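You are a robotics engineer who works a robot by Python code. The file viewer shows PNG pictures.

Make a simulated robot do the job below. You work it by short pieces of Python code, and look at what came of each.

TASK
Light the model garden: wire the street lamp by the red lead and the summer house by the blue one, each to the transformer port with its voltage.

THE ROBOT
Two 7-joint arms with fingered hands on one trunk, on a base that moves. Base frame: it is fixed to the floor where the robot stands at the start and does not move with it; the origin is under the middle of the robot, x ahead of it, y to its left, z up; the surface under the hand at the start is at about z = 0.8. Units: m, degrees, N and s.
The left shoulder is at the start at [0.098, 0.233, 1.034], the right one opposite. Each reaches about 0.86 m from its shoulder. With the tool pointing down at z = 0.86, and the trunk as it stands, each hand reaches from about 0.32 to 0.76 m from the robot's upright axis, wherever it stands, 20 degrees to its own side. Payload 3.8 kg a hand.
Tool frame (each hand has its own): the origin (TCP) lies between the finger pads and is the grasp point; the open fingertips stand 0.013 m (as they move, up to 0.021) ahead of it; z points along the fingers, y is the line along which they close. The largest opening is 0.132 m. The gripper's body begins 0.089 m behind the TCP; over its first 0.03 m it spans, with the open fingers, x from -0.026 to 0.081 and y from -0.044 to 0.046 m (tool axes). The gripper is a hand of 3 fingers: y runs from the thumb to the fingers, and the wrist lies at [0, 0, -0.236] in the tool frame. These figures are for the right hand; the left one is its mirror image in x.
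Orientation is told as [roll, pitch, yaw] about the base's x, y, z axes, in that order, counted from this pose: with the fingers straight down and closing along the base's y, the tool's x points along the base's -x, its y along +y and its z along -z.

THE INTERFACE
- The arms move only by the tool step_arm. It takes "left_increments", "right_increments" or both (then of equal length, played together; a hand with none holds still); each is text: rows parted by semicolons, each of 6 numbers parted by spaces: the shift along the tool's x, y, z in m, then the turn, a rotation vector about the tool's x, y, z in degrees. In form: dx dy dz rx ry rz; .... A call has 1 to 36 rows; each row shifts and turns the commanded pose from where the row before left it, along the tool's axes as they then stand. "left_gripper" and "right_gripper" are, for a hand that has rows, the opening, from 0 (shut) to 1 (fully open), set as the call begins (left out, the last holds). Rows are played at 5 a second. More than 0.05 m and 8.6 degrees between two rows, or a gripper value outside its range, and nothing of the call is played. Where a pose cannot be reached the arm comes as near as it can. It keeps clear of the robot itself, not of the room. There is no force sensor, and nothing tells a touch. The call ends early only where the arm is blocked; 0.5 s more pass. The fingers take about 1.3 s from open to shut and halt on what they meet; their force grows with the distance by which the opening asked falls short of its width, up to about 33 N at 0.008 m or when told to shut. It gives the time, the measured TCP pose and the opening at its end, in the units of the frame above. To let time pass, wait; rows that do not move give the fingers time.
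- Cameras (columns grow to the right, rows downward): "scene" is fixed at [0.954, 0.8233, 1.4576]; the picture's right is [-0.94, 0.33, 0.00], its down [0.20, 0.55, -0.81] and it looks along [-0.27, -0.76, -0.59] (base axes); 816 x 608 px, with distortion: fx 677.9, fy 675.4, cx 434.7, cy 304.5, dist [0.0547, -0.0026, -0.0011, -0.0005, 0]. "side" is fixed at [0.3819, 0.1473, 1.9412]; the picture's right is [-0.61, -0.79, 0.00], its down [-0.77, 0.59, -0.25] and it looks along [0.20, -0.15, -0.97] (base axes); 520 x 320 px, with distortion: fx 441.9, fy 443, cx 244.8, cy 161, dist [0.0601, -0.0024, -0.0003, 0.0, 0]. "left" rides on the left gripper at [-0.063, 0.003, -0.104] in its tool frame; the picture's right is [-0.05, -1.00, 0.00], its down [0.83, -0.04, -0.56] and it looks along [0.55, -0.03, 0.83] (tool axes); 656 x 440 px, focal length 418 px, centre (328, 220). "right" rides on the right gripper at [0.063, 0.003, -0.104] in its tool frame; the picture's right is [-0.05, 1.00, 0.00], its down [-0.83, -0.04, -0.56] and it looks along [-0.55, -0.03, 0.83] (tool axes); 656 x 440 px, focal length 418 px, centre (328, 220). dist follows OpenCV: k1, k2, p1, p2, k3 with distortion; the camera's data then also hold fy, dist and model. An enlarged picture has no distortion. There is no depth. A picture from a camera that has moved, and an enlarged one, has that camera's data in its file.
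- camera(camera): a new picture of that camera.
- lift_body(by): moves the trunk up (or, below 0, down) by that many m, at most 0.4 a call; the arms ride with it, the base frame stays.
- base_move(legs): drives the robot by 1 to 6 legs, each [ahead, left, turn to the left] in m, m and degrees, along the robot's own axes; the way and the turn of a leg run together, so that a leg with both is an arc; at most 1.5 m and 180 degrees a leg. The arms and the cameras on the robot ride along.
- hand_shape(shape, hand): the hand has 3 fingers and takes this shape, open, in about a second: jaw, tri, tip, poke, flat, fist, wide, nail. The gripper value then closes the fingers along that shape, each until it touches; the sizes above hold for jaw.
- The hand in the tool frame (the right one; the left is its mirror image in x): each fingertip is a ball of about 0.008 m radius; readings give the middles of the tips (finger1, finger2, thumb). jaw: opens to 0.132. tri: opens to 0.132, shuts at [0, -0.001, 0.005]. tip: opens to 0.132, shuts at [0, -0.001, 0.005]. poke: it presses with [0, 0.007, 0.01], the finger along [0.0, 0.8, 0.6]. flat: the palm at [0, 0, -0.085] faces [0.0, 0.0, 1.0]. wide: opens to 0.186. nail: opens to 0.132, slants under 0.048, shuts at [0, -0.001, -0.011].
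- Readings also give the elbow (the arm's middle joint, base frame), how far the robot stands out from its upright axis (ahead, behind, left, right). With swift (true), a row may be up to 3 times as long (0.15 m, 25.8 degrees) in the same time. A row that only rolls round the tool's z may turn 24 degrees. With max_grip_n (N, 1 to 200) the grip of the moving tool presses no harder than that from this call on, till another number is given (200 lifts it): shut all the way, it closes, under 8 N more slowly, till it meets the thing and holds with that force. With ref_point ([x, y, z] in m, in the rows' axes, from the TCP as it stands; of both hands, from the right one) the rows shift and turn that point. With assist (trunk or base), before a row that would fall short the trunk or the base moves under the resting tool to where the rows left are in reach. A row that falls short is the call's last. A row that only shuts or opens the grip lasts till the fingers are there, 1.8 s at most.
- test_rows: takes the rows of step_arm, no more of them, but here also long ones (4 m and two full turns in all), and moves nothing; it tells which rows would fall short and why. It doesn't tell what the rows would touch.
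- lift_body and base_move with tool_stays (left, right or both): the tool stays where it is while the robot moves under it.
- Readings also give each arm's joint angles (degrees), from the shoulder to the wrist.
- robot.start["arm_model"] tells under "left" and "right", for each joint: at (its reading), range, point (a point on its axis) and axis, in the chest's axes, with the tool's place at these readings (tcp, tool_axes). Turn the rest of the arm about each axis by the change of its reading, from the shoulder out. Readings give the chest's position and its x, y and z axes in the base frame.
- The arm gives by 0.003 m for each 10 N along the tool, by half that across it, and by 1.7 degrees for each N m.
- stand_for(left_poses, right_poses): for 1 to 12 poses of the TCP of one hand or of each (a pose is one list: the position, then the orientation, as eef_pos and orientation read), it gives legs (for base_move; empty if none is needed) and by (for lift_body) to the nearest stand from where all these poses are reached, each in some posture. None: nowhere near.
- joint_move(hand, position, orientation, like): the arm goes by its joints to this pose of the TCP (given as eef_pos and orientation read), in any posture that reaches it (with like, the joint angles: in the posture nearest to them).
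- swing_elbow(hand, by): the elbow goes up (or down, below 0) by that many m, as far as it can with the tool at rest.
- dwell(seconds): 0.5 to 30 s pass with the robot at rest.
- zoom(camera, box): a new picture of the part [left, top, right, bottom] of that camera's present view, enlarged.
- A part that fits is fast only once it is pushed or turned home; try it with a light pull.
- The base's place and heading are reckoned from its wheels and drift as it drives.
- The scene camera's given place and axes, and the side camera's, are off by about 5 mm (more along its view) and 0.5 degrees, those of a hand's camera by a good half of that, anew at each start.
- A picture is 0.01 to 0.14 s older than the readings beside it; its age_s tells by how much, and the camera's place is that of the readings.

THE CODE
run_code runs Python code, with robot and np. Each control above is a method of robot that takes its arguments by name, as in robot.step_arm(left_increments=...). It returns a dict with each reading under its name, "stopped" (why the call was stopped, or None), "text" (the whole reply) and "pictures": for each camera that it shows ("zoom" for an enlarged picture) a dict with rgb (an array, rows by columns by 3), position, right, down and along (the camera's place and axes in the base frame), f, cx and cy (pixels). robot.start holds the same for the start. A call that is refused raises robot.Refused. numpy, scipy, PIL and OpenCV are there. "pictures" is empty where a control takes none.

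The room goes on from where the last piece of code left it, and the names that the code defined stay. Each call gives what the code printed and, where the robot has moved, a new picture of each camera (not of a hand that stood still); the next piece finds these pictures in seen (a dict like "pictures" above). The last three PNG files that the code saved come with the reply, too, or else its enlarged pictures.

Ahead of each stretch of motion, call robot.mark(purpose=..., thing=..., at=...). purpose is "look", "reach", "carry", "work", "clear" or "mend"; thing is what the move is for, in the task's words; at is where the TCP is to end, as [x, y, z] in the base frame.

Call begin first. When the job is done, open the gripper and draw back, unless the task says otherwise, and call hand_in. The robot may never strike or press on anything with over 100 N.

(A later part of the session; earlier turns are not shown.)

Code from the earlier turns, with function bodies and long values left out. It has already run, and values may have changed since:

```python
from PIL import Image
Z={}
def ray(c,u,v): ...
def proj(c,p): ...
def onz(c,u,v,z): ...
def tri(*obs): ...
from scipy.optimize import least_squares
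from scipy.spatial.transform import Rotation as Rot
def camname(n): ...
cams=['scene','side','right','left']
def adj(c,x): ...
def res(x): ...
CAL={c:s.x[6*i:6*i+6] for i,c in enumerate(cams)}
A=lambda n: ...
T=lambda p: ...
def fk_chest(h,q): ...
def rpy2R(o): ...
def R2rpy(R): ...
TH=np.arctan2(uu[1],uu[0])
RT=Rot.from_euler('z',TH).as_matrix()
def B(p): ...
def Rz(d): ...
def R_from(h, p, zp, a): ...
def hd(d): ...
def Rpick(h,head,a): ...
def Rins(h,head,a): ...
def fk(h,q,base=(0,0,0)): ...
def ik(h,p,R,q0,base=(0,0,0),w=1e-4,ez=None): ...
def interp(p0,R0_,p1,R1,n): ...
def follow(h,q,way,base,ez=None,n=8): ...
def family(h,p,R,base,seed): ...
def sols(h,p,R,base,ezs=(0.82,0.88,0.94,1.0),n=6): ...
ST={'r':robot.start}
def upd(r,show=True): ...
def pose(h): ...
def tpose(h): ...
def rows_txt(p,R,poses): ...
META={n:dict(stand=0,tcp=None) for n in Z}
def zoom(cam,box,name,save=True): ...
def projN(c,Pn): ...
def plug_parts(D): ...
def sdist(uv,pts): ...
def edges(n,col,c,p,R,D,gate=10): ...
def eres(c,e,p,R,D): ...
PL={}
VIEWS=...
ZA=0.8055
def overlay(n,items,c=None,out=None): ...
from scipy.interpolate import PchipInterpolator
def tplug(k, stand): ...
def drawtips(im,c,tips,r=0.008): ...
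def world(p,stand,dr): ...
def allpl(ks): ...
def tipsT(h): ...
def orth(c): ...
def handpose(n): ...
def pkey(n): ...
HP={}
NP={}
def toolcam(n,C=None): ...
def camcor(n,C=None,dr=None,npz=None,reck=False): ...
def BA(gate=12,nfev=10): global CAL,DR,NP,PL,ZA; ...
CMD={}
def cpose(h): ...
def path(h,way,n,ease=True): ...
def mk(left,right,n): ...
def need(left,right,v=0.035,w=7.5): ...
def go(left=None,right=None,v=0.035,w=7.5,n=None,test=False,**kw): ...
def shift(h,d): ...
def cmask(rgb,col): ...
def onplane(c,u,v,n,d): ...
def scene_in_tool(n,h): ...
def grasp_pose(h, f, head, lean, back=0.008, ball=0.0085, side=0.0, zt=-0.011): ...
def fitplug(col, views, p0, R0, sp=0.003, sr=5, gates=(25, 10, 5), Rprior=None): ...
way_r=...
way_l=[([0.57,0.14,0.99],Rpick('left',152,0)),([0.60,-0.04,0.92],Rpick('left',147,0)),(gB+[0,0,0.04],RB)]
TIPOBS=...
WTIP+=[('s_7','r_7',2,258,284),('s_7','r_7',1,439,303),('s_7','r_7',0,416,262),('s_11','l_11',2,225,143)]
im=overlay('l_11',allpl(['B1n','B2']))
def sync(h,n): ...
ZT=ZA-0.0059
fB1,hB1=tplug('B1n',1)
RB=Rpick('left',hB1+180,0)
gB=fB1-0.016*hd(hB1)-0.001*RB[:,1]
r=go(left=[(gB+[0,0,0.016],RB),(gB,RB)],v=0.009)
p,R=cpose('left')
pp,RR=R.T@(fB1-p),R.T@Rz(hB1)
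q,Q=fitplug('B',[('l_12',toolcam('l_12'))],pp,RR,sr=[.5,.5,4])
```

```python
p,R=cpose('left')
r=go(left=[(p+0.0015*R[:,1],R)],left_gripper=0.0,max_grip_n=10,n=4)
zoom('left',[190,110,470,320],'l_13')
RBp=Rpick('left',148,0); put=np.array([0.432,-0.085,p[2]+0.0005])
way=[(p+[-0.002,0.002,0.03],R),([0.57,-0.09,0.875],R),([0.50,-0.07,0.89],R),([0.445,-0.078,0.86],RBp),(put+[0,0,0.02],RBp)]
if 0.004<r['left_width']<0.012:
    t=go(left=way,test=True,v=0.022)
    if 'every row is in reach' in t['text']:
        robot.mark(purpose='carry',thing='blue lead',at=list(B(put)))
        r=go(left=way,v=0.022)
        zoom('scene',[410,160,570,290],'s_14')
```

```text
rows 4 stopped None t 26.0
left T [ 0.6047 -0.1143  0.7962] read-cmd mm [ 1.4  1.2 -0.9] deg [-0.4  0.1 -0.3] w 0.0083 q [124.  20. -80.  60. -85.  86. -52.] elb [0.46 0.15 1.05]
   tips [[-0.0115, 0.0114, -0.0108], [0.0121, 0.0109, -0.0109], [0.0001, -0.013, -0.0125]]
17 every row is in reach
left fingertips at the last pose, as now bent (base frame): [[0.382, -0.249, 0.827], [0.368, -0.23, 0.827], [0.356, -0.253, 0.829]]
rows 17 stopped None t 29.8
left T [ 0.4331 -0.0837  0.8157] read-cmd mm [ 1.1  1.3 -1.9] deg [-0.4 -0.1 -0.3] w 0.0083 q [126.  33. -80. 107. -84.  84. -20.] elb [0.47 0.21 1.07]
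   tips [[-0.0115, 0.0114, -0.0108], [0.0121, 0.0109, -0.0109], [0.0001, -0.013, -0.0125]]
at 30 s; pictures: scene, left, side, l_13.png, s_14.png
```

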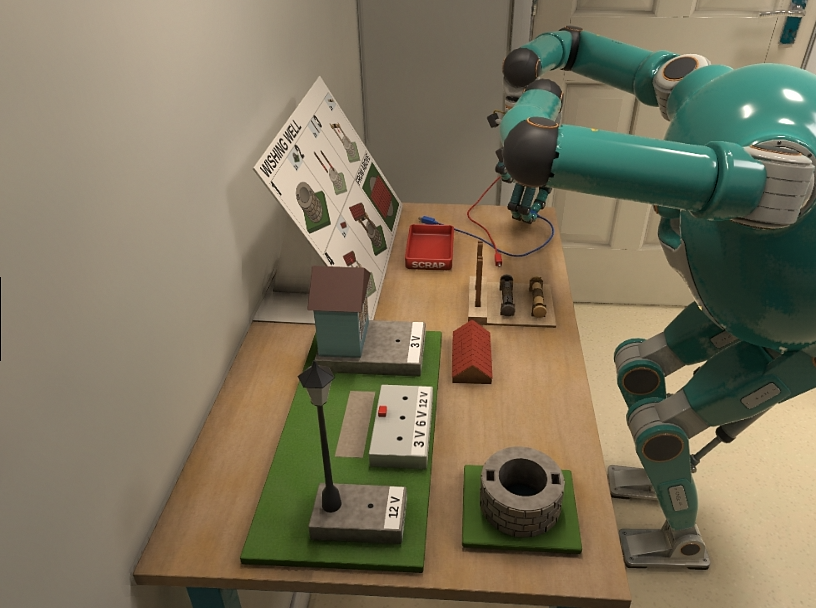

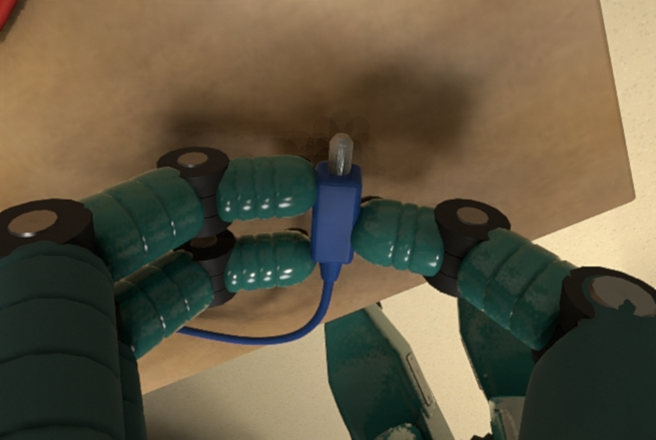

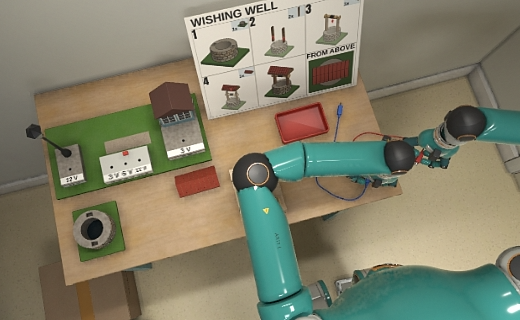

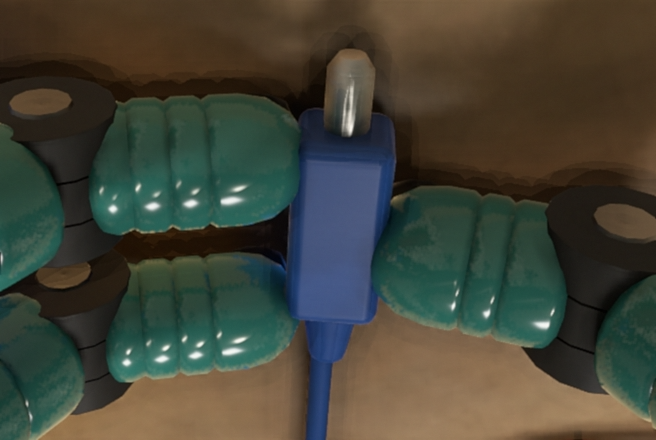

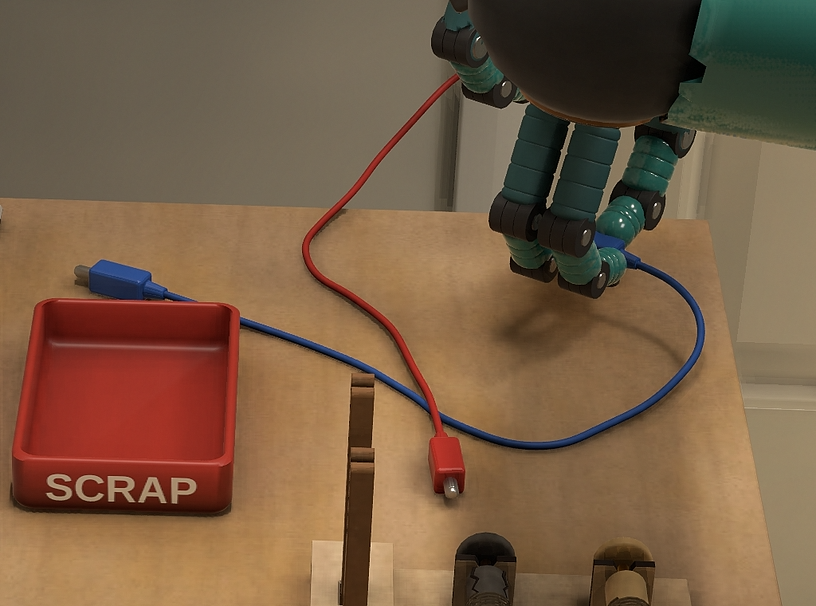

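```python
RBp=Rpick('left',158,0); put=np.array([0.432,-0.105,0.7985])
robot.mark(purpose='carry',thing='blue lead',at=list(B(put)))
r=go(left=[(put+[0,0.002,0.008],RBp),(put,RBp)],v=0.01)
robot.mark(purpose='clear',thing='blue lead',at=list(B(put+[0,0,0.03])))
r=go(left=[(put+[0,0,0.0005],RBp)],left_gripper=0.16,n=3)
zoom('left',[190,110,470,320],'l_15');zoom('scene',[470,215,540,285],'s_15')
```

```text
rows 5 stopped None t 31.2
left T [ 0.4339 -0.1048  0.797 ] read-cmd mm [ 1.9  0.2 -1.5] deg [-0.3  0.  -0.4] w 0.0075 q [126.  29. -82. 103. -85.  82. -11.] elb [0.46 0.19 1.07]
   tips [[-0.0115, 0.0114, -0.0108], [0.0121, 0.0109, -0.0109], [-0.0001, -0.0127, -0.0106]]
rows 3 stopped None t 32.7
left T [ 0.4338 -0.1046  0.7971] read-cmd mm [ 1.8  0.4 -1.9] deg [-0.4 -0.1  0.1] w 0.0201 q [126.  29. -82. 103. -85.  82. -11.] elb [0.46 0.19 1.07]
   tips [[-0.0121, 0.0178, -0.011], [0.0121, 0.0183, -0.0109], [-0.0004, -0.0207, -0.0118]]
at 33 s; pictures: scene, left, side, l_15.png, s_15.png
```

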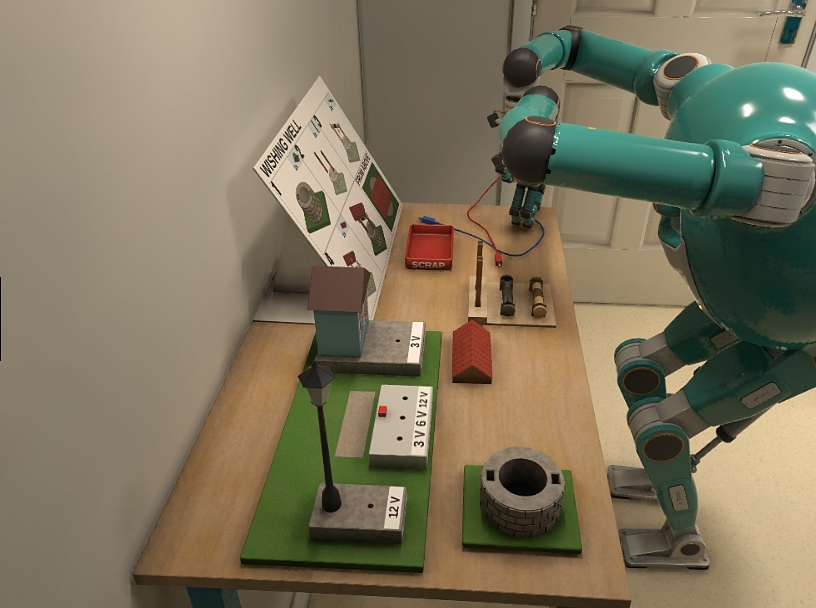

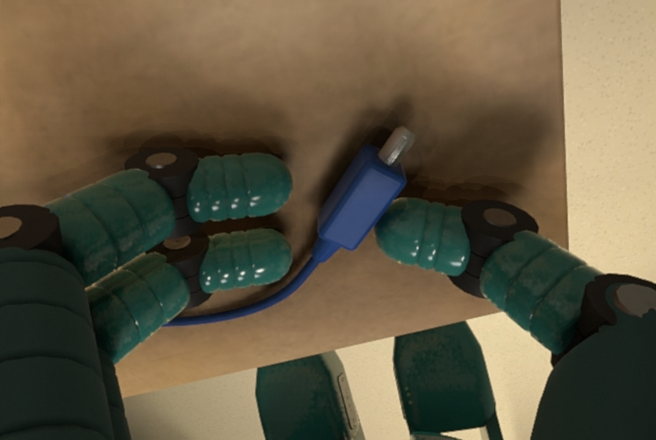

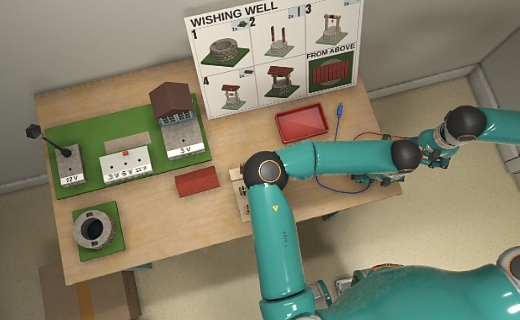

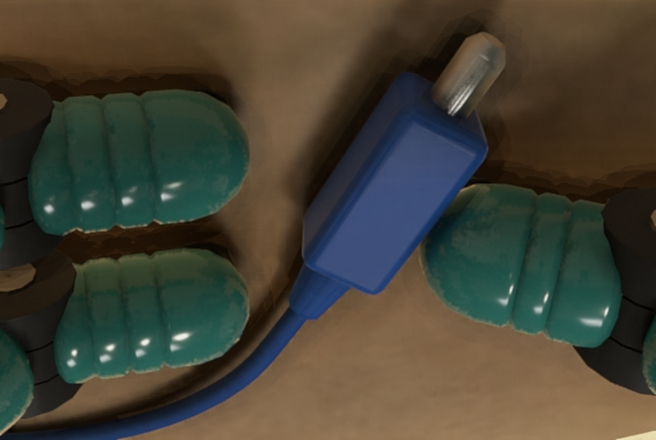

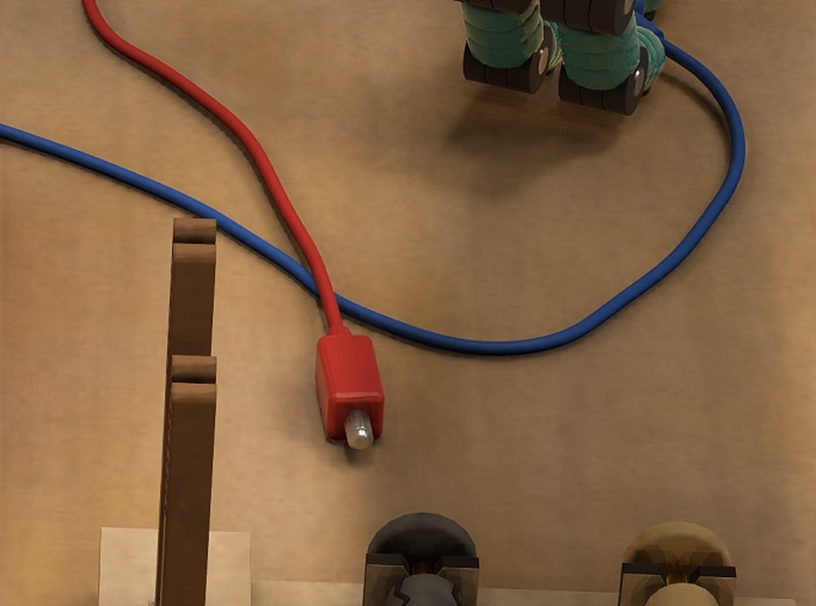

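```python
c=camcor('s_15'); a=onz(c,359,433,ZA); b=onz(c,338,328,ZA); d=(a-b)/np.linalg.norm(a-b)
q,Q=fitplug('R',[('s_15',c)],a-0.0068*d,Rz(np.degrees(np.arctan2(d[1],d[0]))),sp=[.004,.004,.0002],sr=[.3,.3,8])
PL['R2n']=np.array([q[0],q[1],np.arctan2(Q[1,0],Q[0,0])]); VIEWS['R2n']=['s_15']
f2,hR2=tplug('R2n',1); print(f2,hR2)
g2,Rg2=grasp_pose('left',f2,hR2,3)
CMD['left']=(CMD['left'][0]+B([0.0015,0.0005,-0.0015]),CMD['left'][1])
p,R=cpose('left')
way=[(p+[0,0.002,0.03],R),([0.46,-0.03,0.865],Rpick('left',135,1)),(g2+[0,0,0.035],Rg2)]
robot.mark(purpose='reach',thing='red lead',at=list(B(g2)))
r=go(left=way,v=0.028)
zoom('left',[190,60,470,300],'l_16');zoom('scene',[465,205,545,285],'s_16')
```

```text
fit cost 5.0 sd mm [0.16 0.33 0.2 ] deg [0.3 0.3 0.2]
[0.4969 0.0764 0.8057] 95.47506284429194
rows 13 stopped None t 35.8
left T [0.4988 0.0571 0.8329] read-cmd mm [ 0.1  0.  -0.1] deg [-0.4 -0.  -0.1] w 0.0201 q [119.  54. -75. 112. -83.  92. -90.] elb [0.44 0.34 1.07]
   tips [[-0.0121, 0.0178, -0.011], [0.0121, 0.0183, -0.0109], [-0.0004, -0.0207, -0.0118]]
at 36 s; pictures: scene, left, side, l_16.png, s_16.png
```

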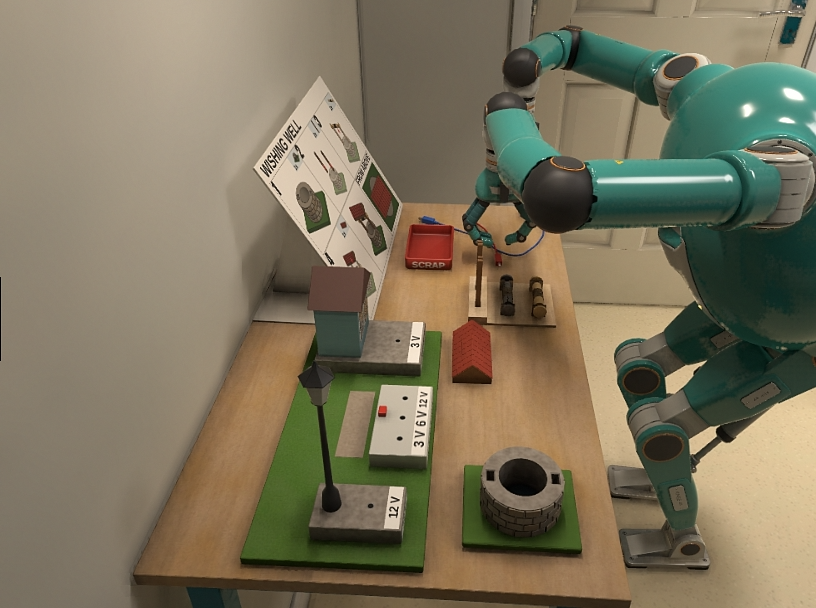

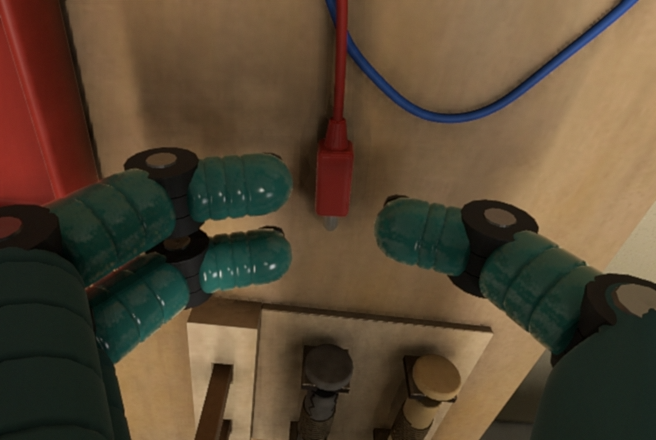

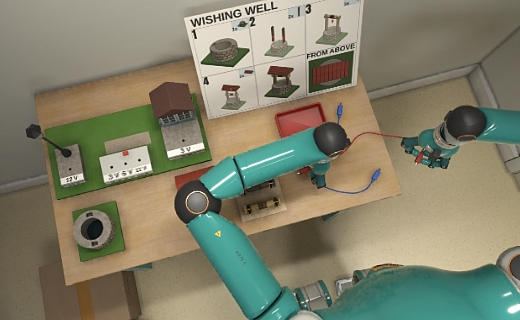

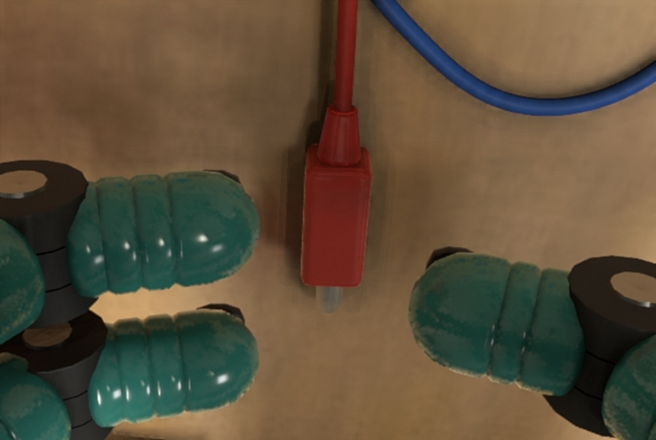

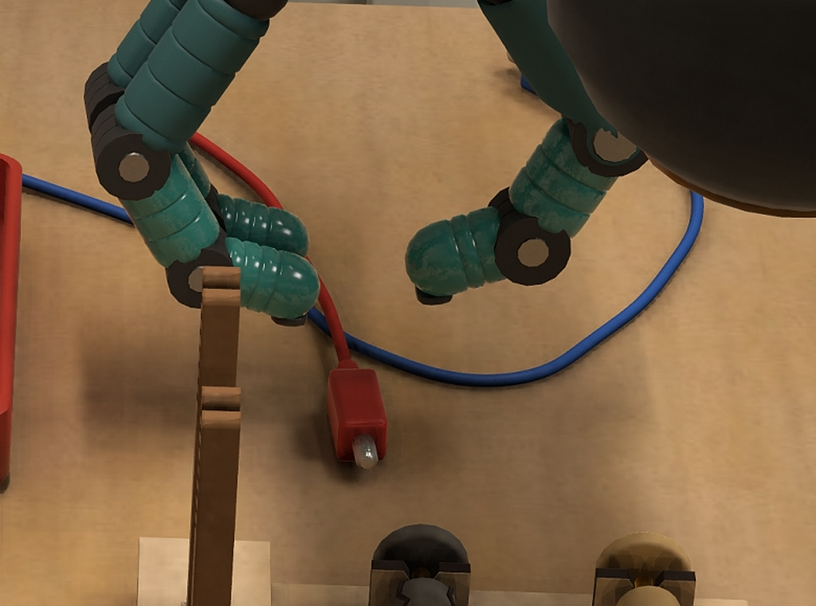

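```python
VIEWS['R2n']+=['l_16','s_16']
WTIP+=[('s_16','l_16',2,439,257),('s_16','l_16',1,285,286),('s_16','l_16',0,276,240)]
for g in(15,5): E=BA(g,5)
for c in cams: print(c,CAL[c][:3],np.degrees(CAL[c][3:]))
f2,hR2=tplug('R2n',1); print(f2,hR2); ZT=ZA-0.0059
print('cmd',cpose('left')[0]); sync('left','l_16'); print('sync',cpose('left')[0])
g2,Rg2=grasp_pose('left',f2,hR2,3,side=0.001,back=0.0078)
r=go(left=[(g2+[0,0,0.014],Rg2),(g2,Rg2)],v=0.009)
zoom('left',[190,110,470,320],'l_17'); zoom('scene',[465,215,535,285],'s_17')
p,R=cpose('left'); pp,RR=R.T@(f2-p),R.T@Rz(hR2)
q,Q=fitplug('R',[('l_17',toolcam('l_17'))],pp,RR,sr=[.5,.5,4])
print('expected',pp,'found',q,np.degrees(Rot.from_matrix(RR.T@Q).as_rotvec()));print((np.array(r['left_fingertips'])-q)@Q)
overlay('l_17',[(q,Q)],toolcam('l_17'));
```

```text
cost 118.9 ZA 0.8057 DR {0: array([0., 0., 0.]), 1: array([-0.0006, -0.0011, -0.0031])}
cost 118.4 ZA 0.8057 DR {0: array([0., 0., 0.]), 1: array([-0.0006, -0.001 , -0.0032])}
scene [-0.0028 -0.     -0.0029] [-0.58    0.3896 -0.1475]
side [-0.007   0.0004  0.0072] [ 0.1515  0.2222 -0.1508]
right [ 0.0001  0.0028 -0.0043] [ 0.0594 -0.0827  0.1371]
left [-0.0003 -0.0008  0.0001] [-0.0775 -0.3383 -0.1328]
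[0.4966 0.077  0.8057] 95.40798190603589
cmd [0.4987 0.0571 0.833 ]
sync [0.4999 0.057  0.8324]
rows 5 stopped None t 37.2
left T [0.4976 0.058  0.7985] read-cmd mm [-1.8  0.1  0.6] deg [-0.  -0.  -0.2] w 0.0201 q [116.  54. -77. 112. -87.  89. -90.] elb [0.44 0.34 1.05]
   tips [[-0.0121, 0.0178, -0.011], [0.0121, 0.0183, -0.0109], [-0.0004, -0.0207, -0.0118]]
fit cost 6.7 sd mm [0.24 0.07 0.31] deg [0.4 0.5 0.2]
expected [ 0.0196 -0.001  -0.0067] found [ 0.0184 -0.001  -0.0075] [0.06   0.315  0.2357]
[[-0.0308 -0.0187  0.0017]
 [-0.0066 -0.0193  0.003 ]
 [-0.019   0.0197  0.0032]]
at 37 s; pictures: scene, left, side, l_17.png, s_17.png, ov_l_17.png
```

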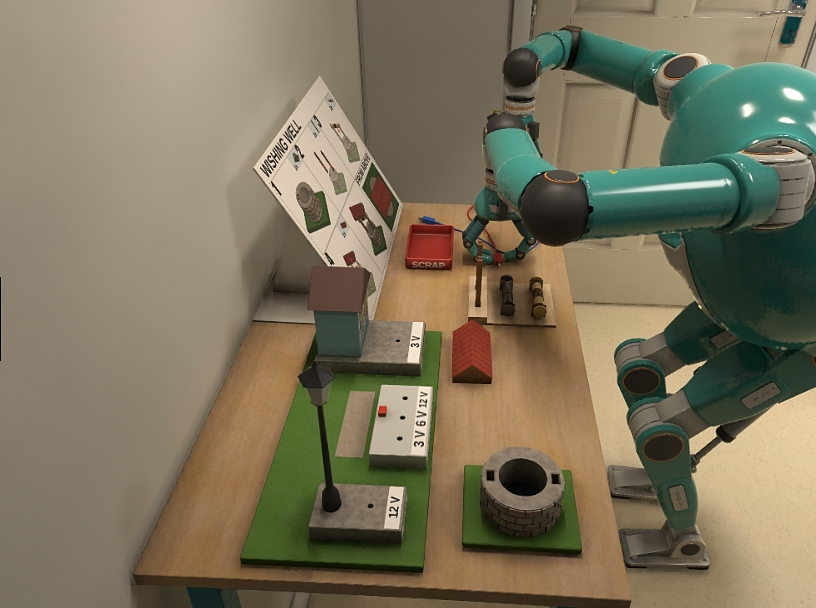

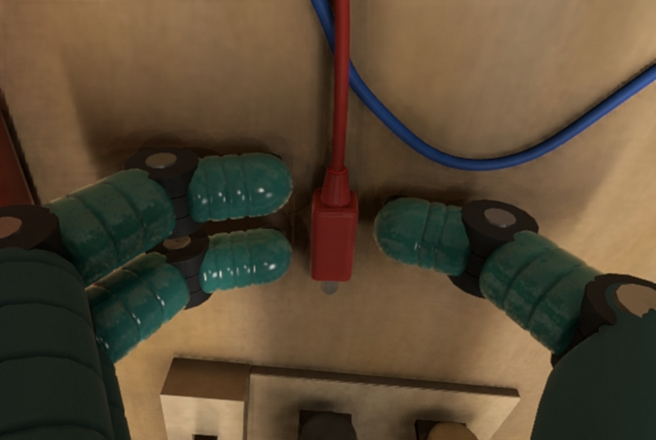

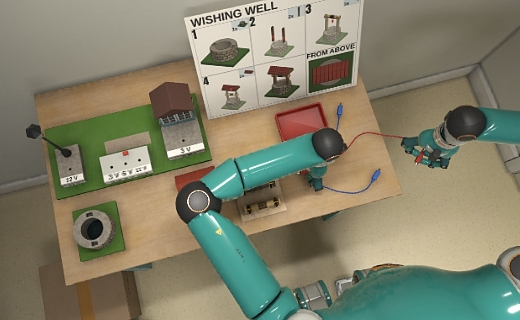

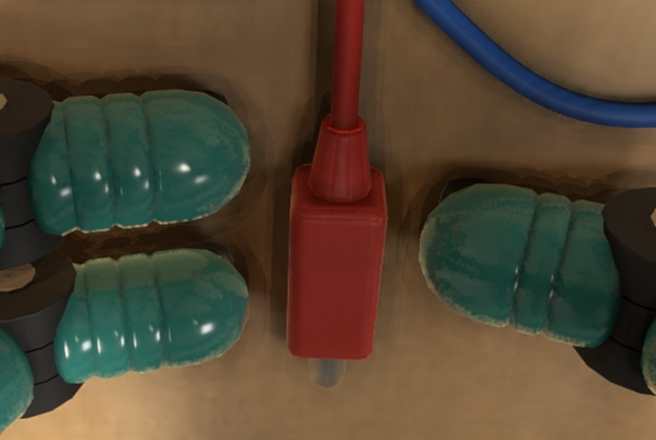

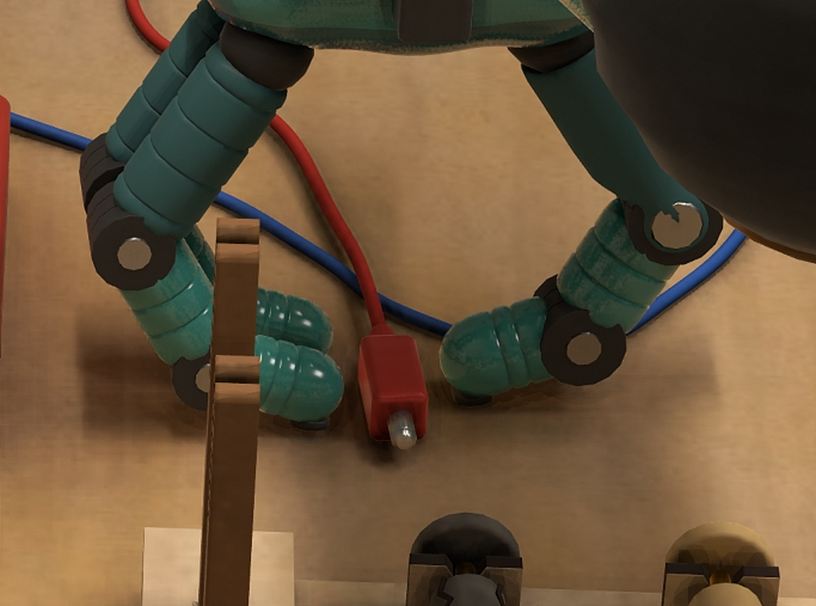

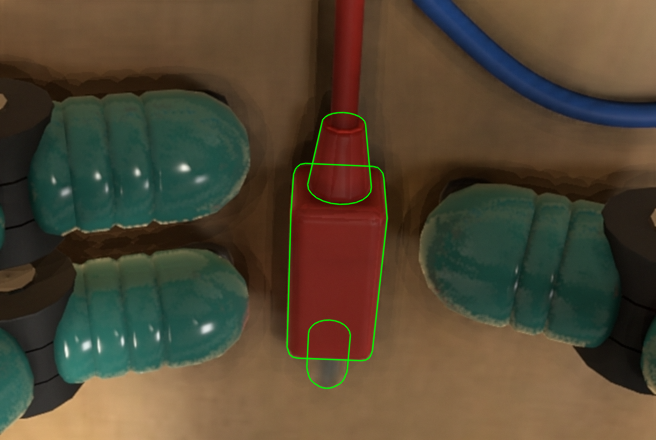

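```python
p,R=cpose('left')
r=go(left=[(p-0.001*hd(hR2),R)],left_gripper=0.0,max_grip_n=12,n=4)
zoom('left',[190,110,470,320],'l_18'); zoom('scene',[465,215,535,285],'s_18')
```

```text
rows 4 stopped None t 38.8
left T [0.4981 0.0576 0.7981] read-cmd mm [-1.4  0.7  0.2] deg [-0.  -0.  -0.2] w 0.0074 q [116.  53. -77. 112. -87.  89. -90.] elb [0.44 0.34 1.05]
   tips [[-0.0122, 0.0106, -0.0126], [0.0116, 0.0113, -0.0124], [-0.0002, -0.0127, -0.0137]]
at 39 s; pictures: scene, left, side, l_18.png, s_18.png
```

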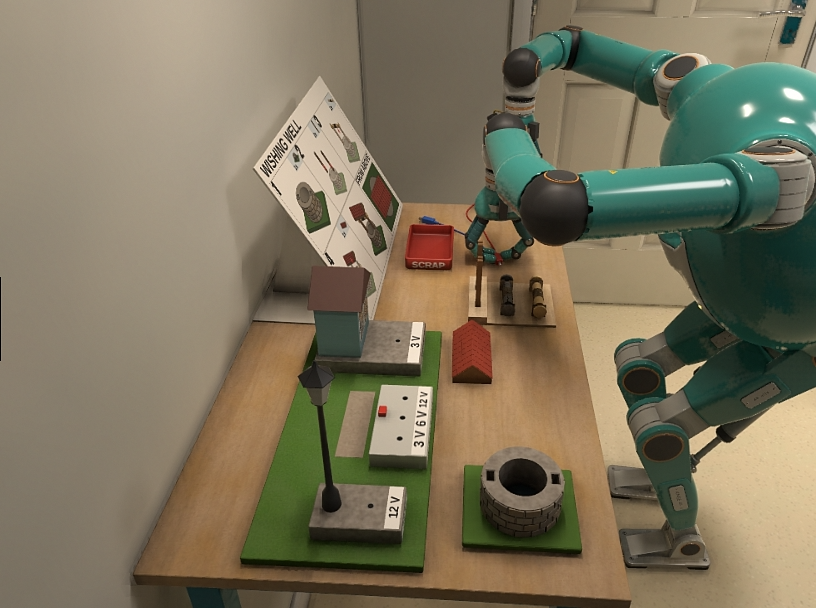

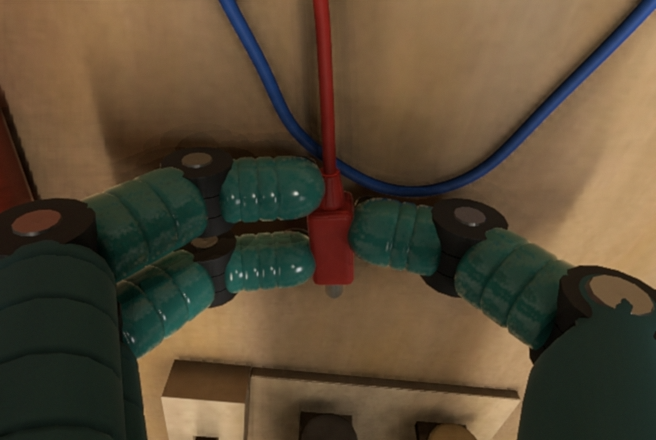

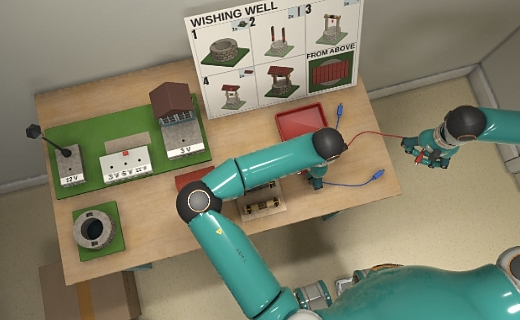

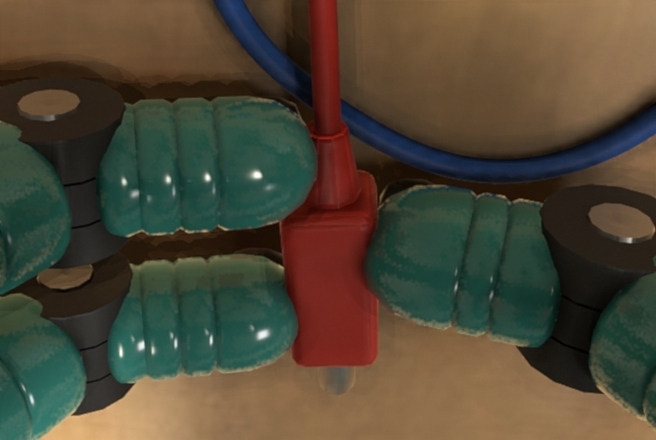

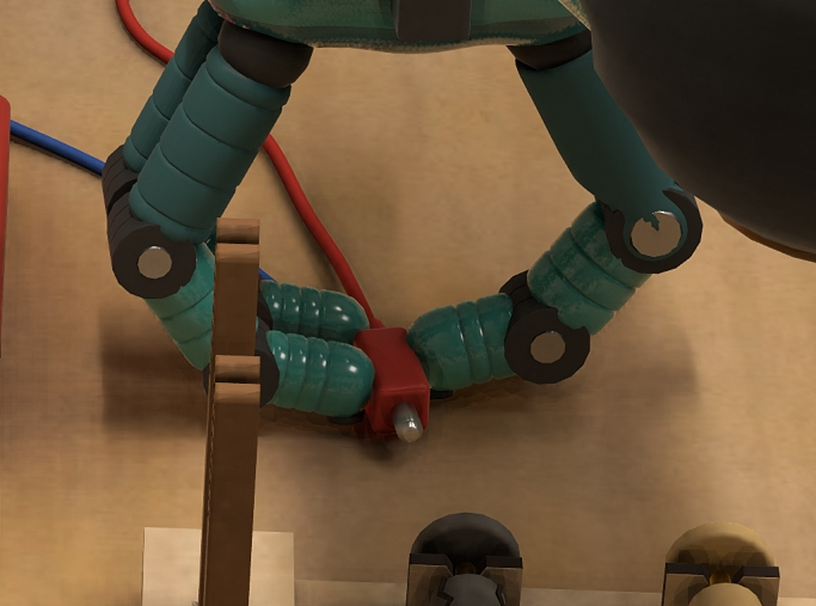

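```python
robot.mark(purpose='carry',thing='red lead',at=list(B([0.5,0.05,0.84])))
r=go(left=shift('left',[0,0,0.04]),v=0.008)
zoom('left',[190,110,470,320],'l_19'); zoom('scene',[410,170,570,290],'s_19')
```

```text
rows 6 stopped None t 40.3
left T [0.4984 0.0583 0.837 ] read-cmd mm [-1.1  1.4 -0.9] deg [ 0.  -0.1 -0.2] w 0.0073 q [120.  54. -75. 112. -83.  92. -91.] elb [0.44 0.34 1.08]
   tips [[-0.0122, 0.0106, -0.0126], [0.0116, 0.0113, -0.0124], [-0.0002, -0.0127, -0.0137]]
at 40 s; pictures: scene, left, side, l_19.png, s_19.png
```

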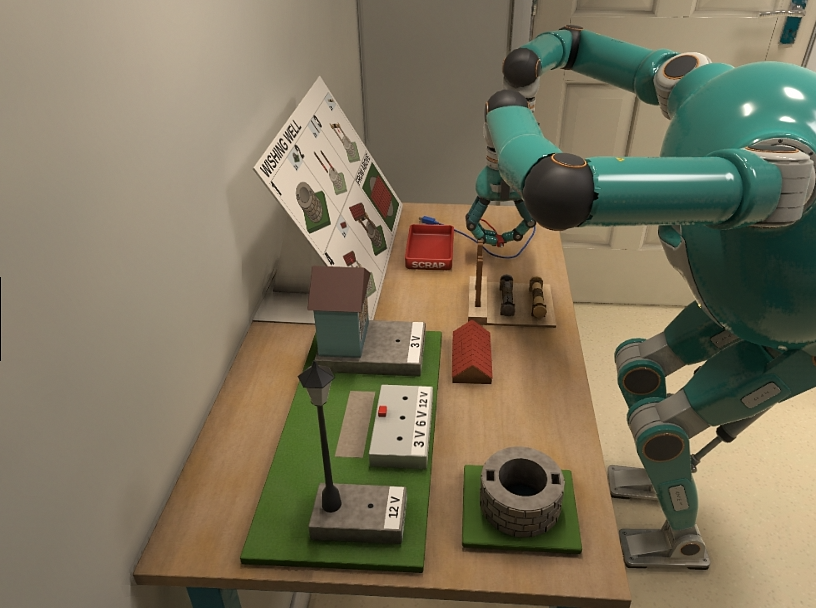

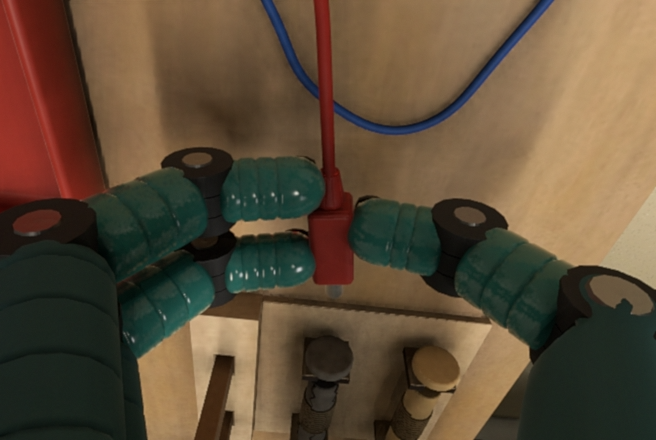

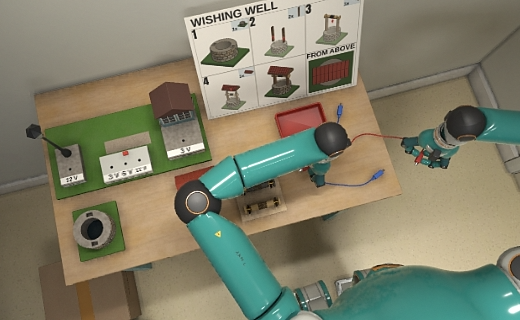

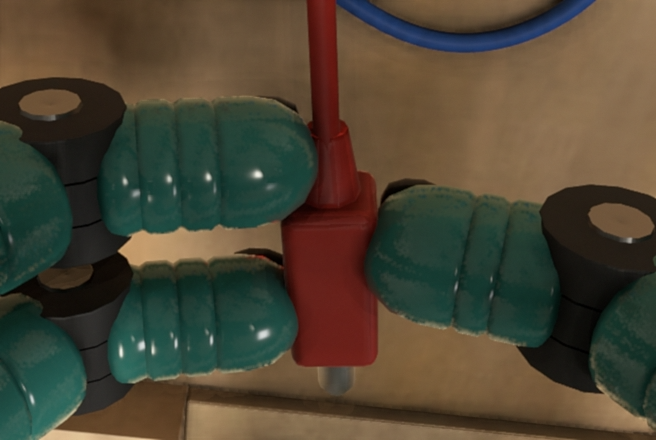

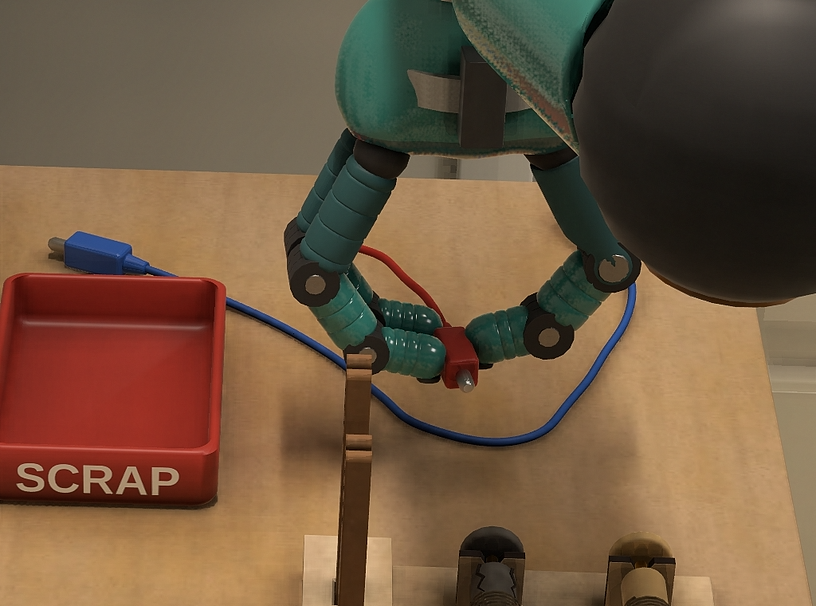

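```python
def tbase():
    b=ST['r']['robot x, y, heading']; p=RT.T@np.array([b[0],b[1],0]); return (p[0],p[1],b[2]-np.degrees(TH))
def ik_w(h,p,qw,q0,base,ez):
    # first four joints for a TCP position and an elbow height, the wrist angles given
    def f(q):
        pp,RR,pts=fk(h,np.r_[q,qw],base); return np.r_[(pp-p)*10,0.5*(pts[3][2]-ez),1e-4*(q-q0)]
    s=least_squares(f,q0); return np.r_[s.x,qw]
def jpath(h,q1,pway,base,n=8):
    q0=np.array(ST['r'][h+'_joint angles']); ps=np.array([cpose(h)[0]]+pway); e0=fk(h,q0,base)[2][3][2]; e1=fk(h,q1,base)[2][3][2]
    f=PchipInterpolator(np.linspace(0,1,len(ps)),ps); out=[]; q=q0
    for t in np.linspace(0,1,n+1)[1:]:
        q=ik_w(h,f(t),q0[4:]+(q1[4:]-q0[4:])*t,q[:4],base,e0+(e1-e0)*t); p,R,pts=fk(h,q,base); out.append((f(t),R))
        print(h,q.round(0),'z',R[:,2].round(2),'pin',(R[:,0]*(-1 if h=='right' else 1)).round(2),'wrist',pts[5].round(2),'elb',pts[3].round(2))
    return out
b=tbase(); print(b)
pr=np.array([0.60,-0.075,1.0]); pl=np.array([0.62,0.14,1.0])
Rr=Rins('right',10,15); Rl=Rins('left',-42,15)
for ez in(1.05,1.1,1.15):
    print(ik('right',pr,Rr,np.array([110,45,-90,110,0,-80,-155.]),b,ez=ez)[:3],ik('left',pl,Rl,np.array([110,70,-90,110,-80,0,-95.]),b,ez=ez)[:3])
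```

```text
(np.float64(0.044369594427632754), np.float64(-0.019474832228478397), np.float64(-0.20895311814598116))
(array([ 123.3101,   61.6918,  -78.4019,  139.0404,   24.0789,  -92.0833, -172.    ]), np.float64(4.102945055043518e-05), np.float64(0.022260917367231344)) (array([  71.3574,   96.252 ,  -32.1275,  128.0444, -119.2892,   20.1351,  -50.6917]), np.float64(6.299447456617316e-06), np.float64(0.0035060406560957396))
(array([ 124.8288,   61.9208,  -80.0971,  139.0543,   24.3765,  -91.5583, -170.8841]), np.float64(1.2524019330813463e-06), np.float64(0.00042106886187156845)) (array([ 103.0041,  101.6779,  -69.1151,  129.3432, -135.2414,   13.2538,  -32.2227]), np.float64(9.877939641880569e-06), np.float64(0.0074142819528372275))
(array([ 137.2723,   62.4033,  -94.1204,  139.0975,   26.1286,  -87.2626, -161.7823]), np.float64(9.293179011511457e-07), np.float64(0.0002738678835768485)) (array([ 139.154 ,  101.7355, -109.6183,  129.3588, -158.4396,   10.1061,   -8.7896]), np.float64(1.912657817416094e-05), np.float64(0.013985287323849465))
at 40 s; pictures: none, as the robot has not moved
```

```python
pr=np.array([0.56,-0.075,1.0]); pl=np.array([0.58,0.14,1.0])
for head in(-30,-10,10):
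  for lean in(35,55):
    for ez in(1.05,1.12):
        q,e,er,pts=ik('right',pr,Rins('right',head,lean),np.array([110,45,-90,110,50,-80,-155.]),b,ez=ez); print('R',head,lean,ez,q.round(0),round(e*1000+er,1),pts[3].round(2))
for head in(-70,-55,-40):
  for lean in(35,55):
        q,e,er,pts=ik('left',pl,Rins('left',head,lean),np.array([110,70,-90,110,-80,40,-95.]),b,ez=1.1); print('L',head,lean,q.round(0),round(e*1000+er,1),pts[3].round(2))
b2=(-0.06,0.48,0)
for head in(-5,5,15):
    for ez in(1.0,1.05,1.1):
        q,e,er,pts=ik('right',np.array([.632,.4715,.857]),Rins('right',head,3),np.array([110,45,-90,110,0,-80,-155.]),b2,ez=ez); print('Rins',head,ez,q.round(0),round(e*1000+er,1),pts[3].round(2))
for ez in(1.0,1.05,1.1):
    q,e,er,pts=ik('left',np.array([.654,.645,.857]),Rins('left',-35,3),np.array([110,70,-90,110,-60,-20,-110.]),b2,ez=ez); print('Lins',ez,q.round(0),round(e*1000+er,1),pts[3].round(2))
```

```text
R -30 35 1.05 [ 145.   40.  -86.  115.   72. -115. -143.] 0.1 [ 0.43 -0.27  1.18]
R -30 35 1.12 [ 146.   40.  -86.  115.   72. -115. -143.] 0.1 [ 0.43 -0.27  1.18]
R -30 55 1.05 [ 136.   44.  -69.  106.   81. -115. -154.] 0.1 [ 0.44 -0.3   1.15]
R -30 55 1.12 [ 136.   44.  -69.  106.   81. -115. -154.] 0.0 [ 0.44 -0.3   1.15]
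R -10 35 1.05 [ 130.   48.  -68.  128.   57. -115. -163.] 0.1 [ 0.44 -0.33  1.12]
R -10 35 1.12 [ 130.   48.  -68.  128.   58. -115. -163.] 0.0 [ 0.44 -0.33  1.12]
R -10 55 1.05 [ 129.   49.  -60.  115.   76. -111. -172.] 0.3 [ 0.44 -0.34  1.12]
R -10 55 1.12 [ 130.   50.  -61.  115.   76. -110. -172.] 0.0 [ 0.44 -0.34  1.12]
R 10 35 1.05 [ 142.   65.  -83.  136.   59.  -84. -172.] 0.3 [ 0.39 -0.4   1.17]
R 10 35 1.12 [ 142.   65.  -84.  136.   59.  -84. -172.] 0.1 [ 0.39 -0.4   1.18]
R 10 55 1.05 [ 170.   59. -113.  127.   83.  -62. -172.] 21.2 [ 0.34 -0.36  1.27]
R 10 55 1.12 [ 170.   59. -113.  127.   83.  -62. -172.] 21.2 [ 0.34 -0.36  1.27]
L -70 35 [ 110.   97.  -65.  111.  -44.   48. -128.] 0.0 [0.28 0.5  1.1 ]
L -70 55 [ 116.   85.  -58.  104.  -62.   73. -110.] 0.0 [0.33 0.47 1.1 ]
L -55 35 [107. 100. -60. 122. -66.  40. -98.] 0.0 [0.26 0.51 1.1 ]
L -55 55 [115.  87. -56. 112. -72.  71. -88.] 0.0 [0.32 0.47 1.1 ]
L -40 35 [107. 100. -56. 131. -94.  43. -60.] 0.0 [0.26 0.51 1.1 ]
L -40 55 [115.  86. -54. 118. -82.  74. -66.] 0.0 [0.33 0.47 1.1 ]
Rins -5 1.0 [ 115.   33. -100.   95.   -1.  -92. -154.] 0.0 [0.36 0.23 1.  ]
Rins -5 1.05 [ 125.   30. -113.   95.    9.  -91. -143.] 0.0 [0.36 0.26 1.05]
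Rins -5 1.1 [ 136.   23. -129.   94.   20.  -87. -129.] 0.0 [0.35 0.3  1.1 ]
Rins 5 1.0 [ 113.   40.  -99.  100.   -8.  -82. -155.] 0.0 [0.35 0.19 1.  ]
Rins 5 1.05 [ 124.   37. -113.  100.   -2.  -83. -143.] 0.0 [0.36 0.21 1.05]
Rins 5 1.1 [ 134.   30. -128.  100.    7.  -82. -129.] 0.0 [0.36 0.26 1.1 ]
Rins 15 1.0 [ 111.   47.  -98.  103.  -16.  -69. -154.] 0.0 [0.35 0.15 1.  ]
Rins 15 1.05 [ 122.   44. -113.  103.  -12.  -72. -142.] 0.0 [0.35 0.18 1.05]
Rins 15 1.1 [ 133.   37. -129.  103.   -6.  -74. -128.] 0.0 [0.35 0.22 1.1 ]
Lins 1.0 [  95.   74.  -86.   97.  -67.  -25. -115.] 0.0 [0.26 0.95 1.  ]
Lins 1.05 [ 113.   73. -111.   97.  -66.  -36. -106.] 0.0 [0.28 0.93 1.05]
Lins 1.1 [ 129.   66. -136.   96.  -62.  -48.  -97.] 0.0 [0.3  0.89 1.1 ]
at 40 s; pictures: none, as the robot has not moved
```

```python
off=np.array([b[0]-b2[0],b[1]-b2[1],0])
qr1=ik('right',np.array([.632,.4715,.88]),Rins('right',8,3),np.array([110,45,-90,110,0,-80,-155.]),b2,ez=1.04)[0]
ql1=ik('left',np.array([.654,.645,.88]),Rins('left',-35,3),np.array([110,70,-90,110,-60,-20,-110.]),b2,ez=1.05)[0]
print(qr1.round(0),ql1.round(0))
WR=jpath('right',qr1,[np.array([0.52,-0.14,0.945]),np.array([0.61,-0.08,1.0]),np.array([0.69,-0.045,0.97]),np.array([.632,.4715,.88])+off],b,8)
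WL=jpath('left',ql1,[np.array([0.54,0.075,0.955]),np.array([0.62,0.125,1.0]),np.array([0.70,0.145,0.97]),np.array([.654,.645,.88])+off],b,8)
print([round(np.linalg.norm(a[0]-c[0]),3) for a,c in zip(WR,WL)])
r=go(WL[:4],WR[:4],test=True,v=0.03,w=7)
r=go(WL,WR,test=True,v=0.04,w=8)
```

```text
[ 120.   43. -105.  103.   -5.  -79. -151.] [ 111.   76. -104.   99.  -65.  -31. -109.]
right [  94.   77.  -37.  139.   85.  -92. -157.] z [ 0.38  0.17 -0.91] pin [-0.82  0.51 -0.24] wrist [ 0.4  -0.22  1.11] elb [ 0.35 -0.5   1.03]
right [  98.   72.  -37.  141.   72.  -90. -156.] z [ 0.6   0.26 -0.76] pin [-0.76  0.49 -0.43] wrist [ 0.38 -0.2   1.12] elb [ 0.37 -0.48  1.03]
right [ 103.   67.  -41.  137.   59.  -88. -156.] z [ 0.73  0.29 -0.62] pin [-0.66  0.53 -0.53] wrist [ 0.39 -0.18  1.13] elb [ 0.39 -0.46  1.03]
right [ 107.   62.  -48.  131.   46.  -87. -155.] z [ 0.82  0.27 -0.5 ] pin [-0.56  0.56 -0.6 ] wrist [ 0.42 -0.14  1.12] elb [ 0.41 -0.43  1.03]
right [ 110.   57.  -59.  125.   33.  -85. -154.] z [ 0.89  0.21 -0.41] pin [-0.46  0.55 -0.7 ] wrist [ 0.44 -0.11  1.09] elb [ 0.43 -0.4   1.03]
right [ 113.   52.  -71.  118.   20.  -83. -153.] z [ 0.94  0.14 -0.31] pin [-0.34  0.47 -0.82] wrist [ 0.47 -0.08  1.04] elb [ 0.44 -0.38  1.04]
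right [ 116.   48.  -86.  111.    7.  -81. -152.] z [ 0.98  0.11 -0.18] pin [-0.21  0.29 -0.93] wrist [ 0.49 -0.06  0.98] elb [ 0.45 -0.35  1.04]
right [ 120.   42. -105.  103.   -5.  -79. -151.] z [ 0.99  0.14 -0.05] pin [-0.05 -0.01 -1.  ] wrist [ 0.5  -0.06  0.89] elb [ 0.46 -0.32  1.04]
left [111.  72. -57. 121. -81.  77. -93.] z [ 0.15 -0.37 -0.92] pin [-0.15  0.91 -0.39] wrist [0.48 0.15 1.12] elb [0.38 0.43 1.07]
left [103.  83. -48. 123. -78.  61. -95.] z [ 0.29 -0.59 -0.76] pin [-0.17  0.75 -0.64] wrist [0.47 0.21 1.13] elb [0.34 0.47 1.06]
left [ 93.  90. -42. 122. -76.  46. -98.] z [ 0.43 -0.69 -0.58] pin [-0.19  0.56 -0.81] wrist [0.48 0.26 1.12] elb [0.3  0.5  1.06]
left [  86.   93.  -42.  118.  -74.   30. -100.] z [ 0.54 -0.73 -0.41] pin [-0.19  0.37 -0.91] wrist [0.49 0.3  1.1 ] elb [0.28 0.51 1.06]
left [  89.   93.  -52.  115.  -71.   15. -102.] z [ 0.63 -0.73 -0.27] pin [-0.18  0.2  -0.96] wrist [0.51 0.31 1.05] elb [0.29 0.5  1.06]
left [  96.   90.  -68.  110.  -69.   -0. -105.] z [ 0.7  -0.69 -0.16] pin [-0.14  0.08 -0.99] wrist [0.53 0.31 1.01] elb [0.3  0.49 1.05]
left [ 103.   84.  -85.  106.  -67.  -16. -107.] z [ 0.77 -0.64 -0.08] pin [-0.1   0.01 -0.99] wrist [0.55 0.3  0.95] elb [0.33 0.48 1.05]
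left [ 111.   76. -104.   99.  -65.  -31. -109.] z [ 0.82 -0.57 -0.05] pin [-0.04  0.03 -1.  ] wrist [0.56 0.28 0.89] elb [0.37 0.44 1.05]
[np.float64(0.245), np.float64(0.216), np.float64(0.207), np.float64(0.205), np.float64(0.198), np.float64(0.19), np.float64(0.181), np.float64(0.175)]
13 every row is in reach
left fingertips at the last pose, as now bent (base frame): [[0.626, -0.117, 1.016], [0.626, -0.107, 0.994], [0.603, -0.116, 1.004]]
right fingertips at the last pose, as now bent (base frame): [[0.519, -0.326, 1.006], [0.512, -0.308, 0.99], [0.523, -0.302, 1.013]]
19 every row is in reach
left fingertips at the last pose, as now bent (base frame): [[0.757, -0.145, 0.893], [0.757, -0.143, 0.869], [0.736, -0.156, 0.881]]
right fingertips at the last pose, as now bent (base frame): [[0.653, -0.319, 0.891], [0.653, -0.32, 0.867], [0.657, -0.297, 0.88]]
at 40 s; pictures: scene, side
```

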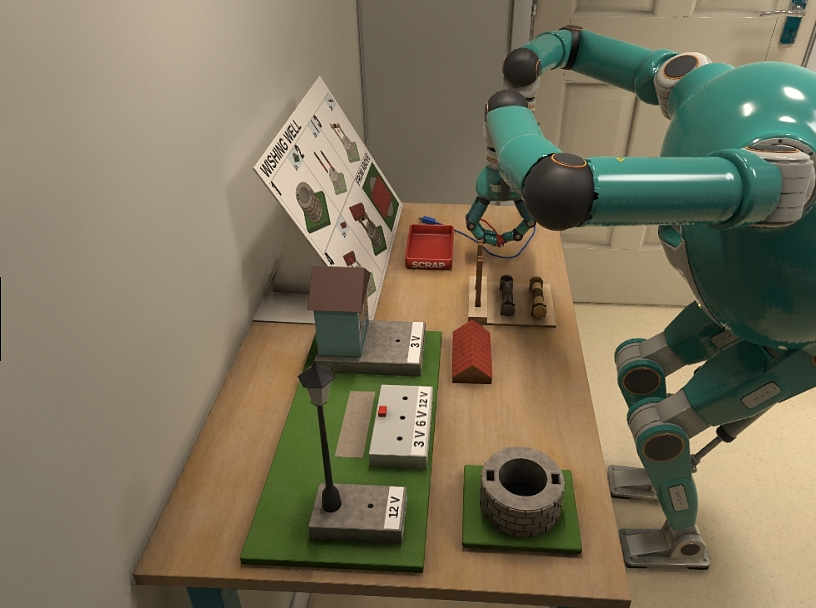

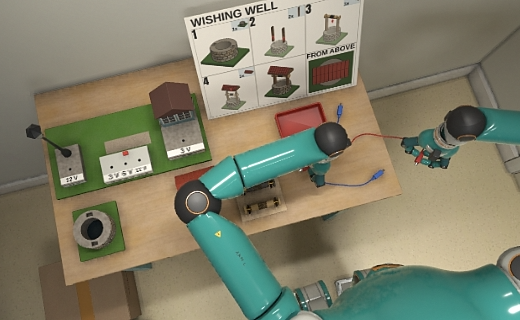

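```python
robot.mark(purpose='carry',thing='red lead',at=list(B(WR[3][0])))
r=go(WL[:4],WR[:4],v=0.026,w=6.5)
zoom('scene',[380,60,620,290],'s_20')
```

```text
rows 16 stopped None t 44.0
left T [0.6177 0.1254 1.0017] read-cmd mm [-2.3  0.4  1.7] deg [ 0.  -0.1 -0.1] w 0.0077 q [  94.   95.  -51.  119.  -72.   27. -101.] elb [0.28 0.51 1.08]
   tips [[-0.0122, 0.0106, -0.0126], [0.0116, 0.0113, -0.0124], [-0.0001, -0.0122, -0.0123]]
right T [ 0.6081 -0.0819  1.0004] read-cmd mm [-1.9 -1.9  0.4] deg [ 0.2 -0.2 -0.1] w 0.007 q [ 108.   64.  -51.  132.   47.  -85. -153.] elb [ 0.41 -0.44  1.04]
   tips [[0.0119, 0.0093, -0.012], [-0.0114, 0.0109, -0.0108], [0.0002, -0.0111, -0.0126]]
at 44 s; pictures: scene, right, left, side, s_20.png
```

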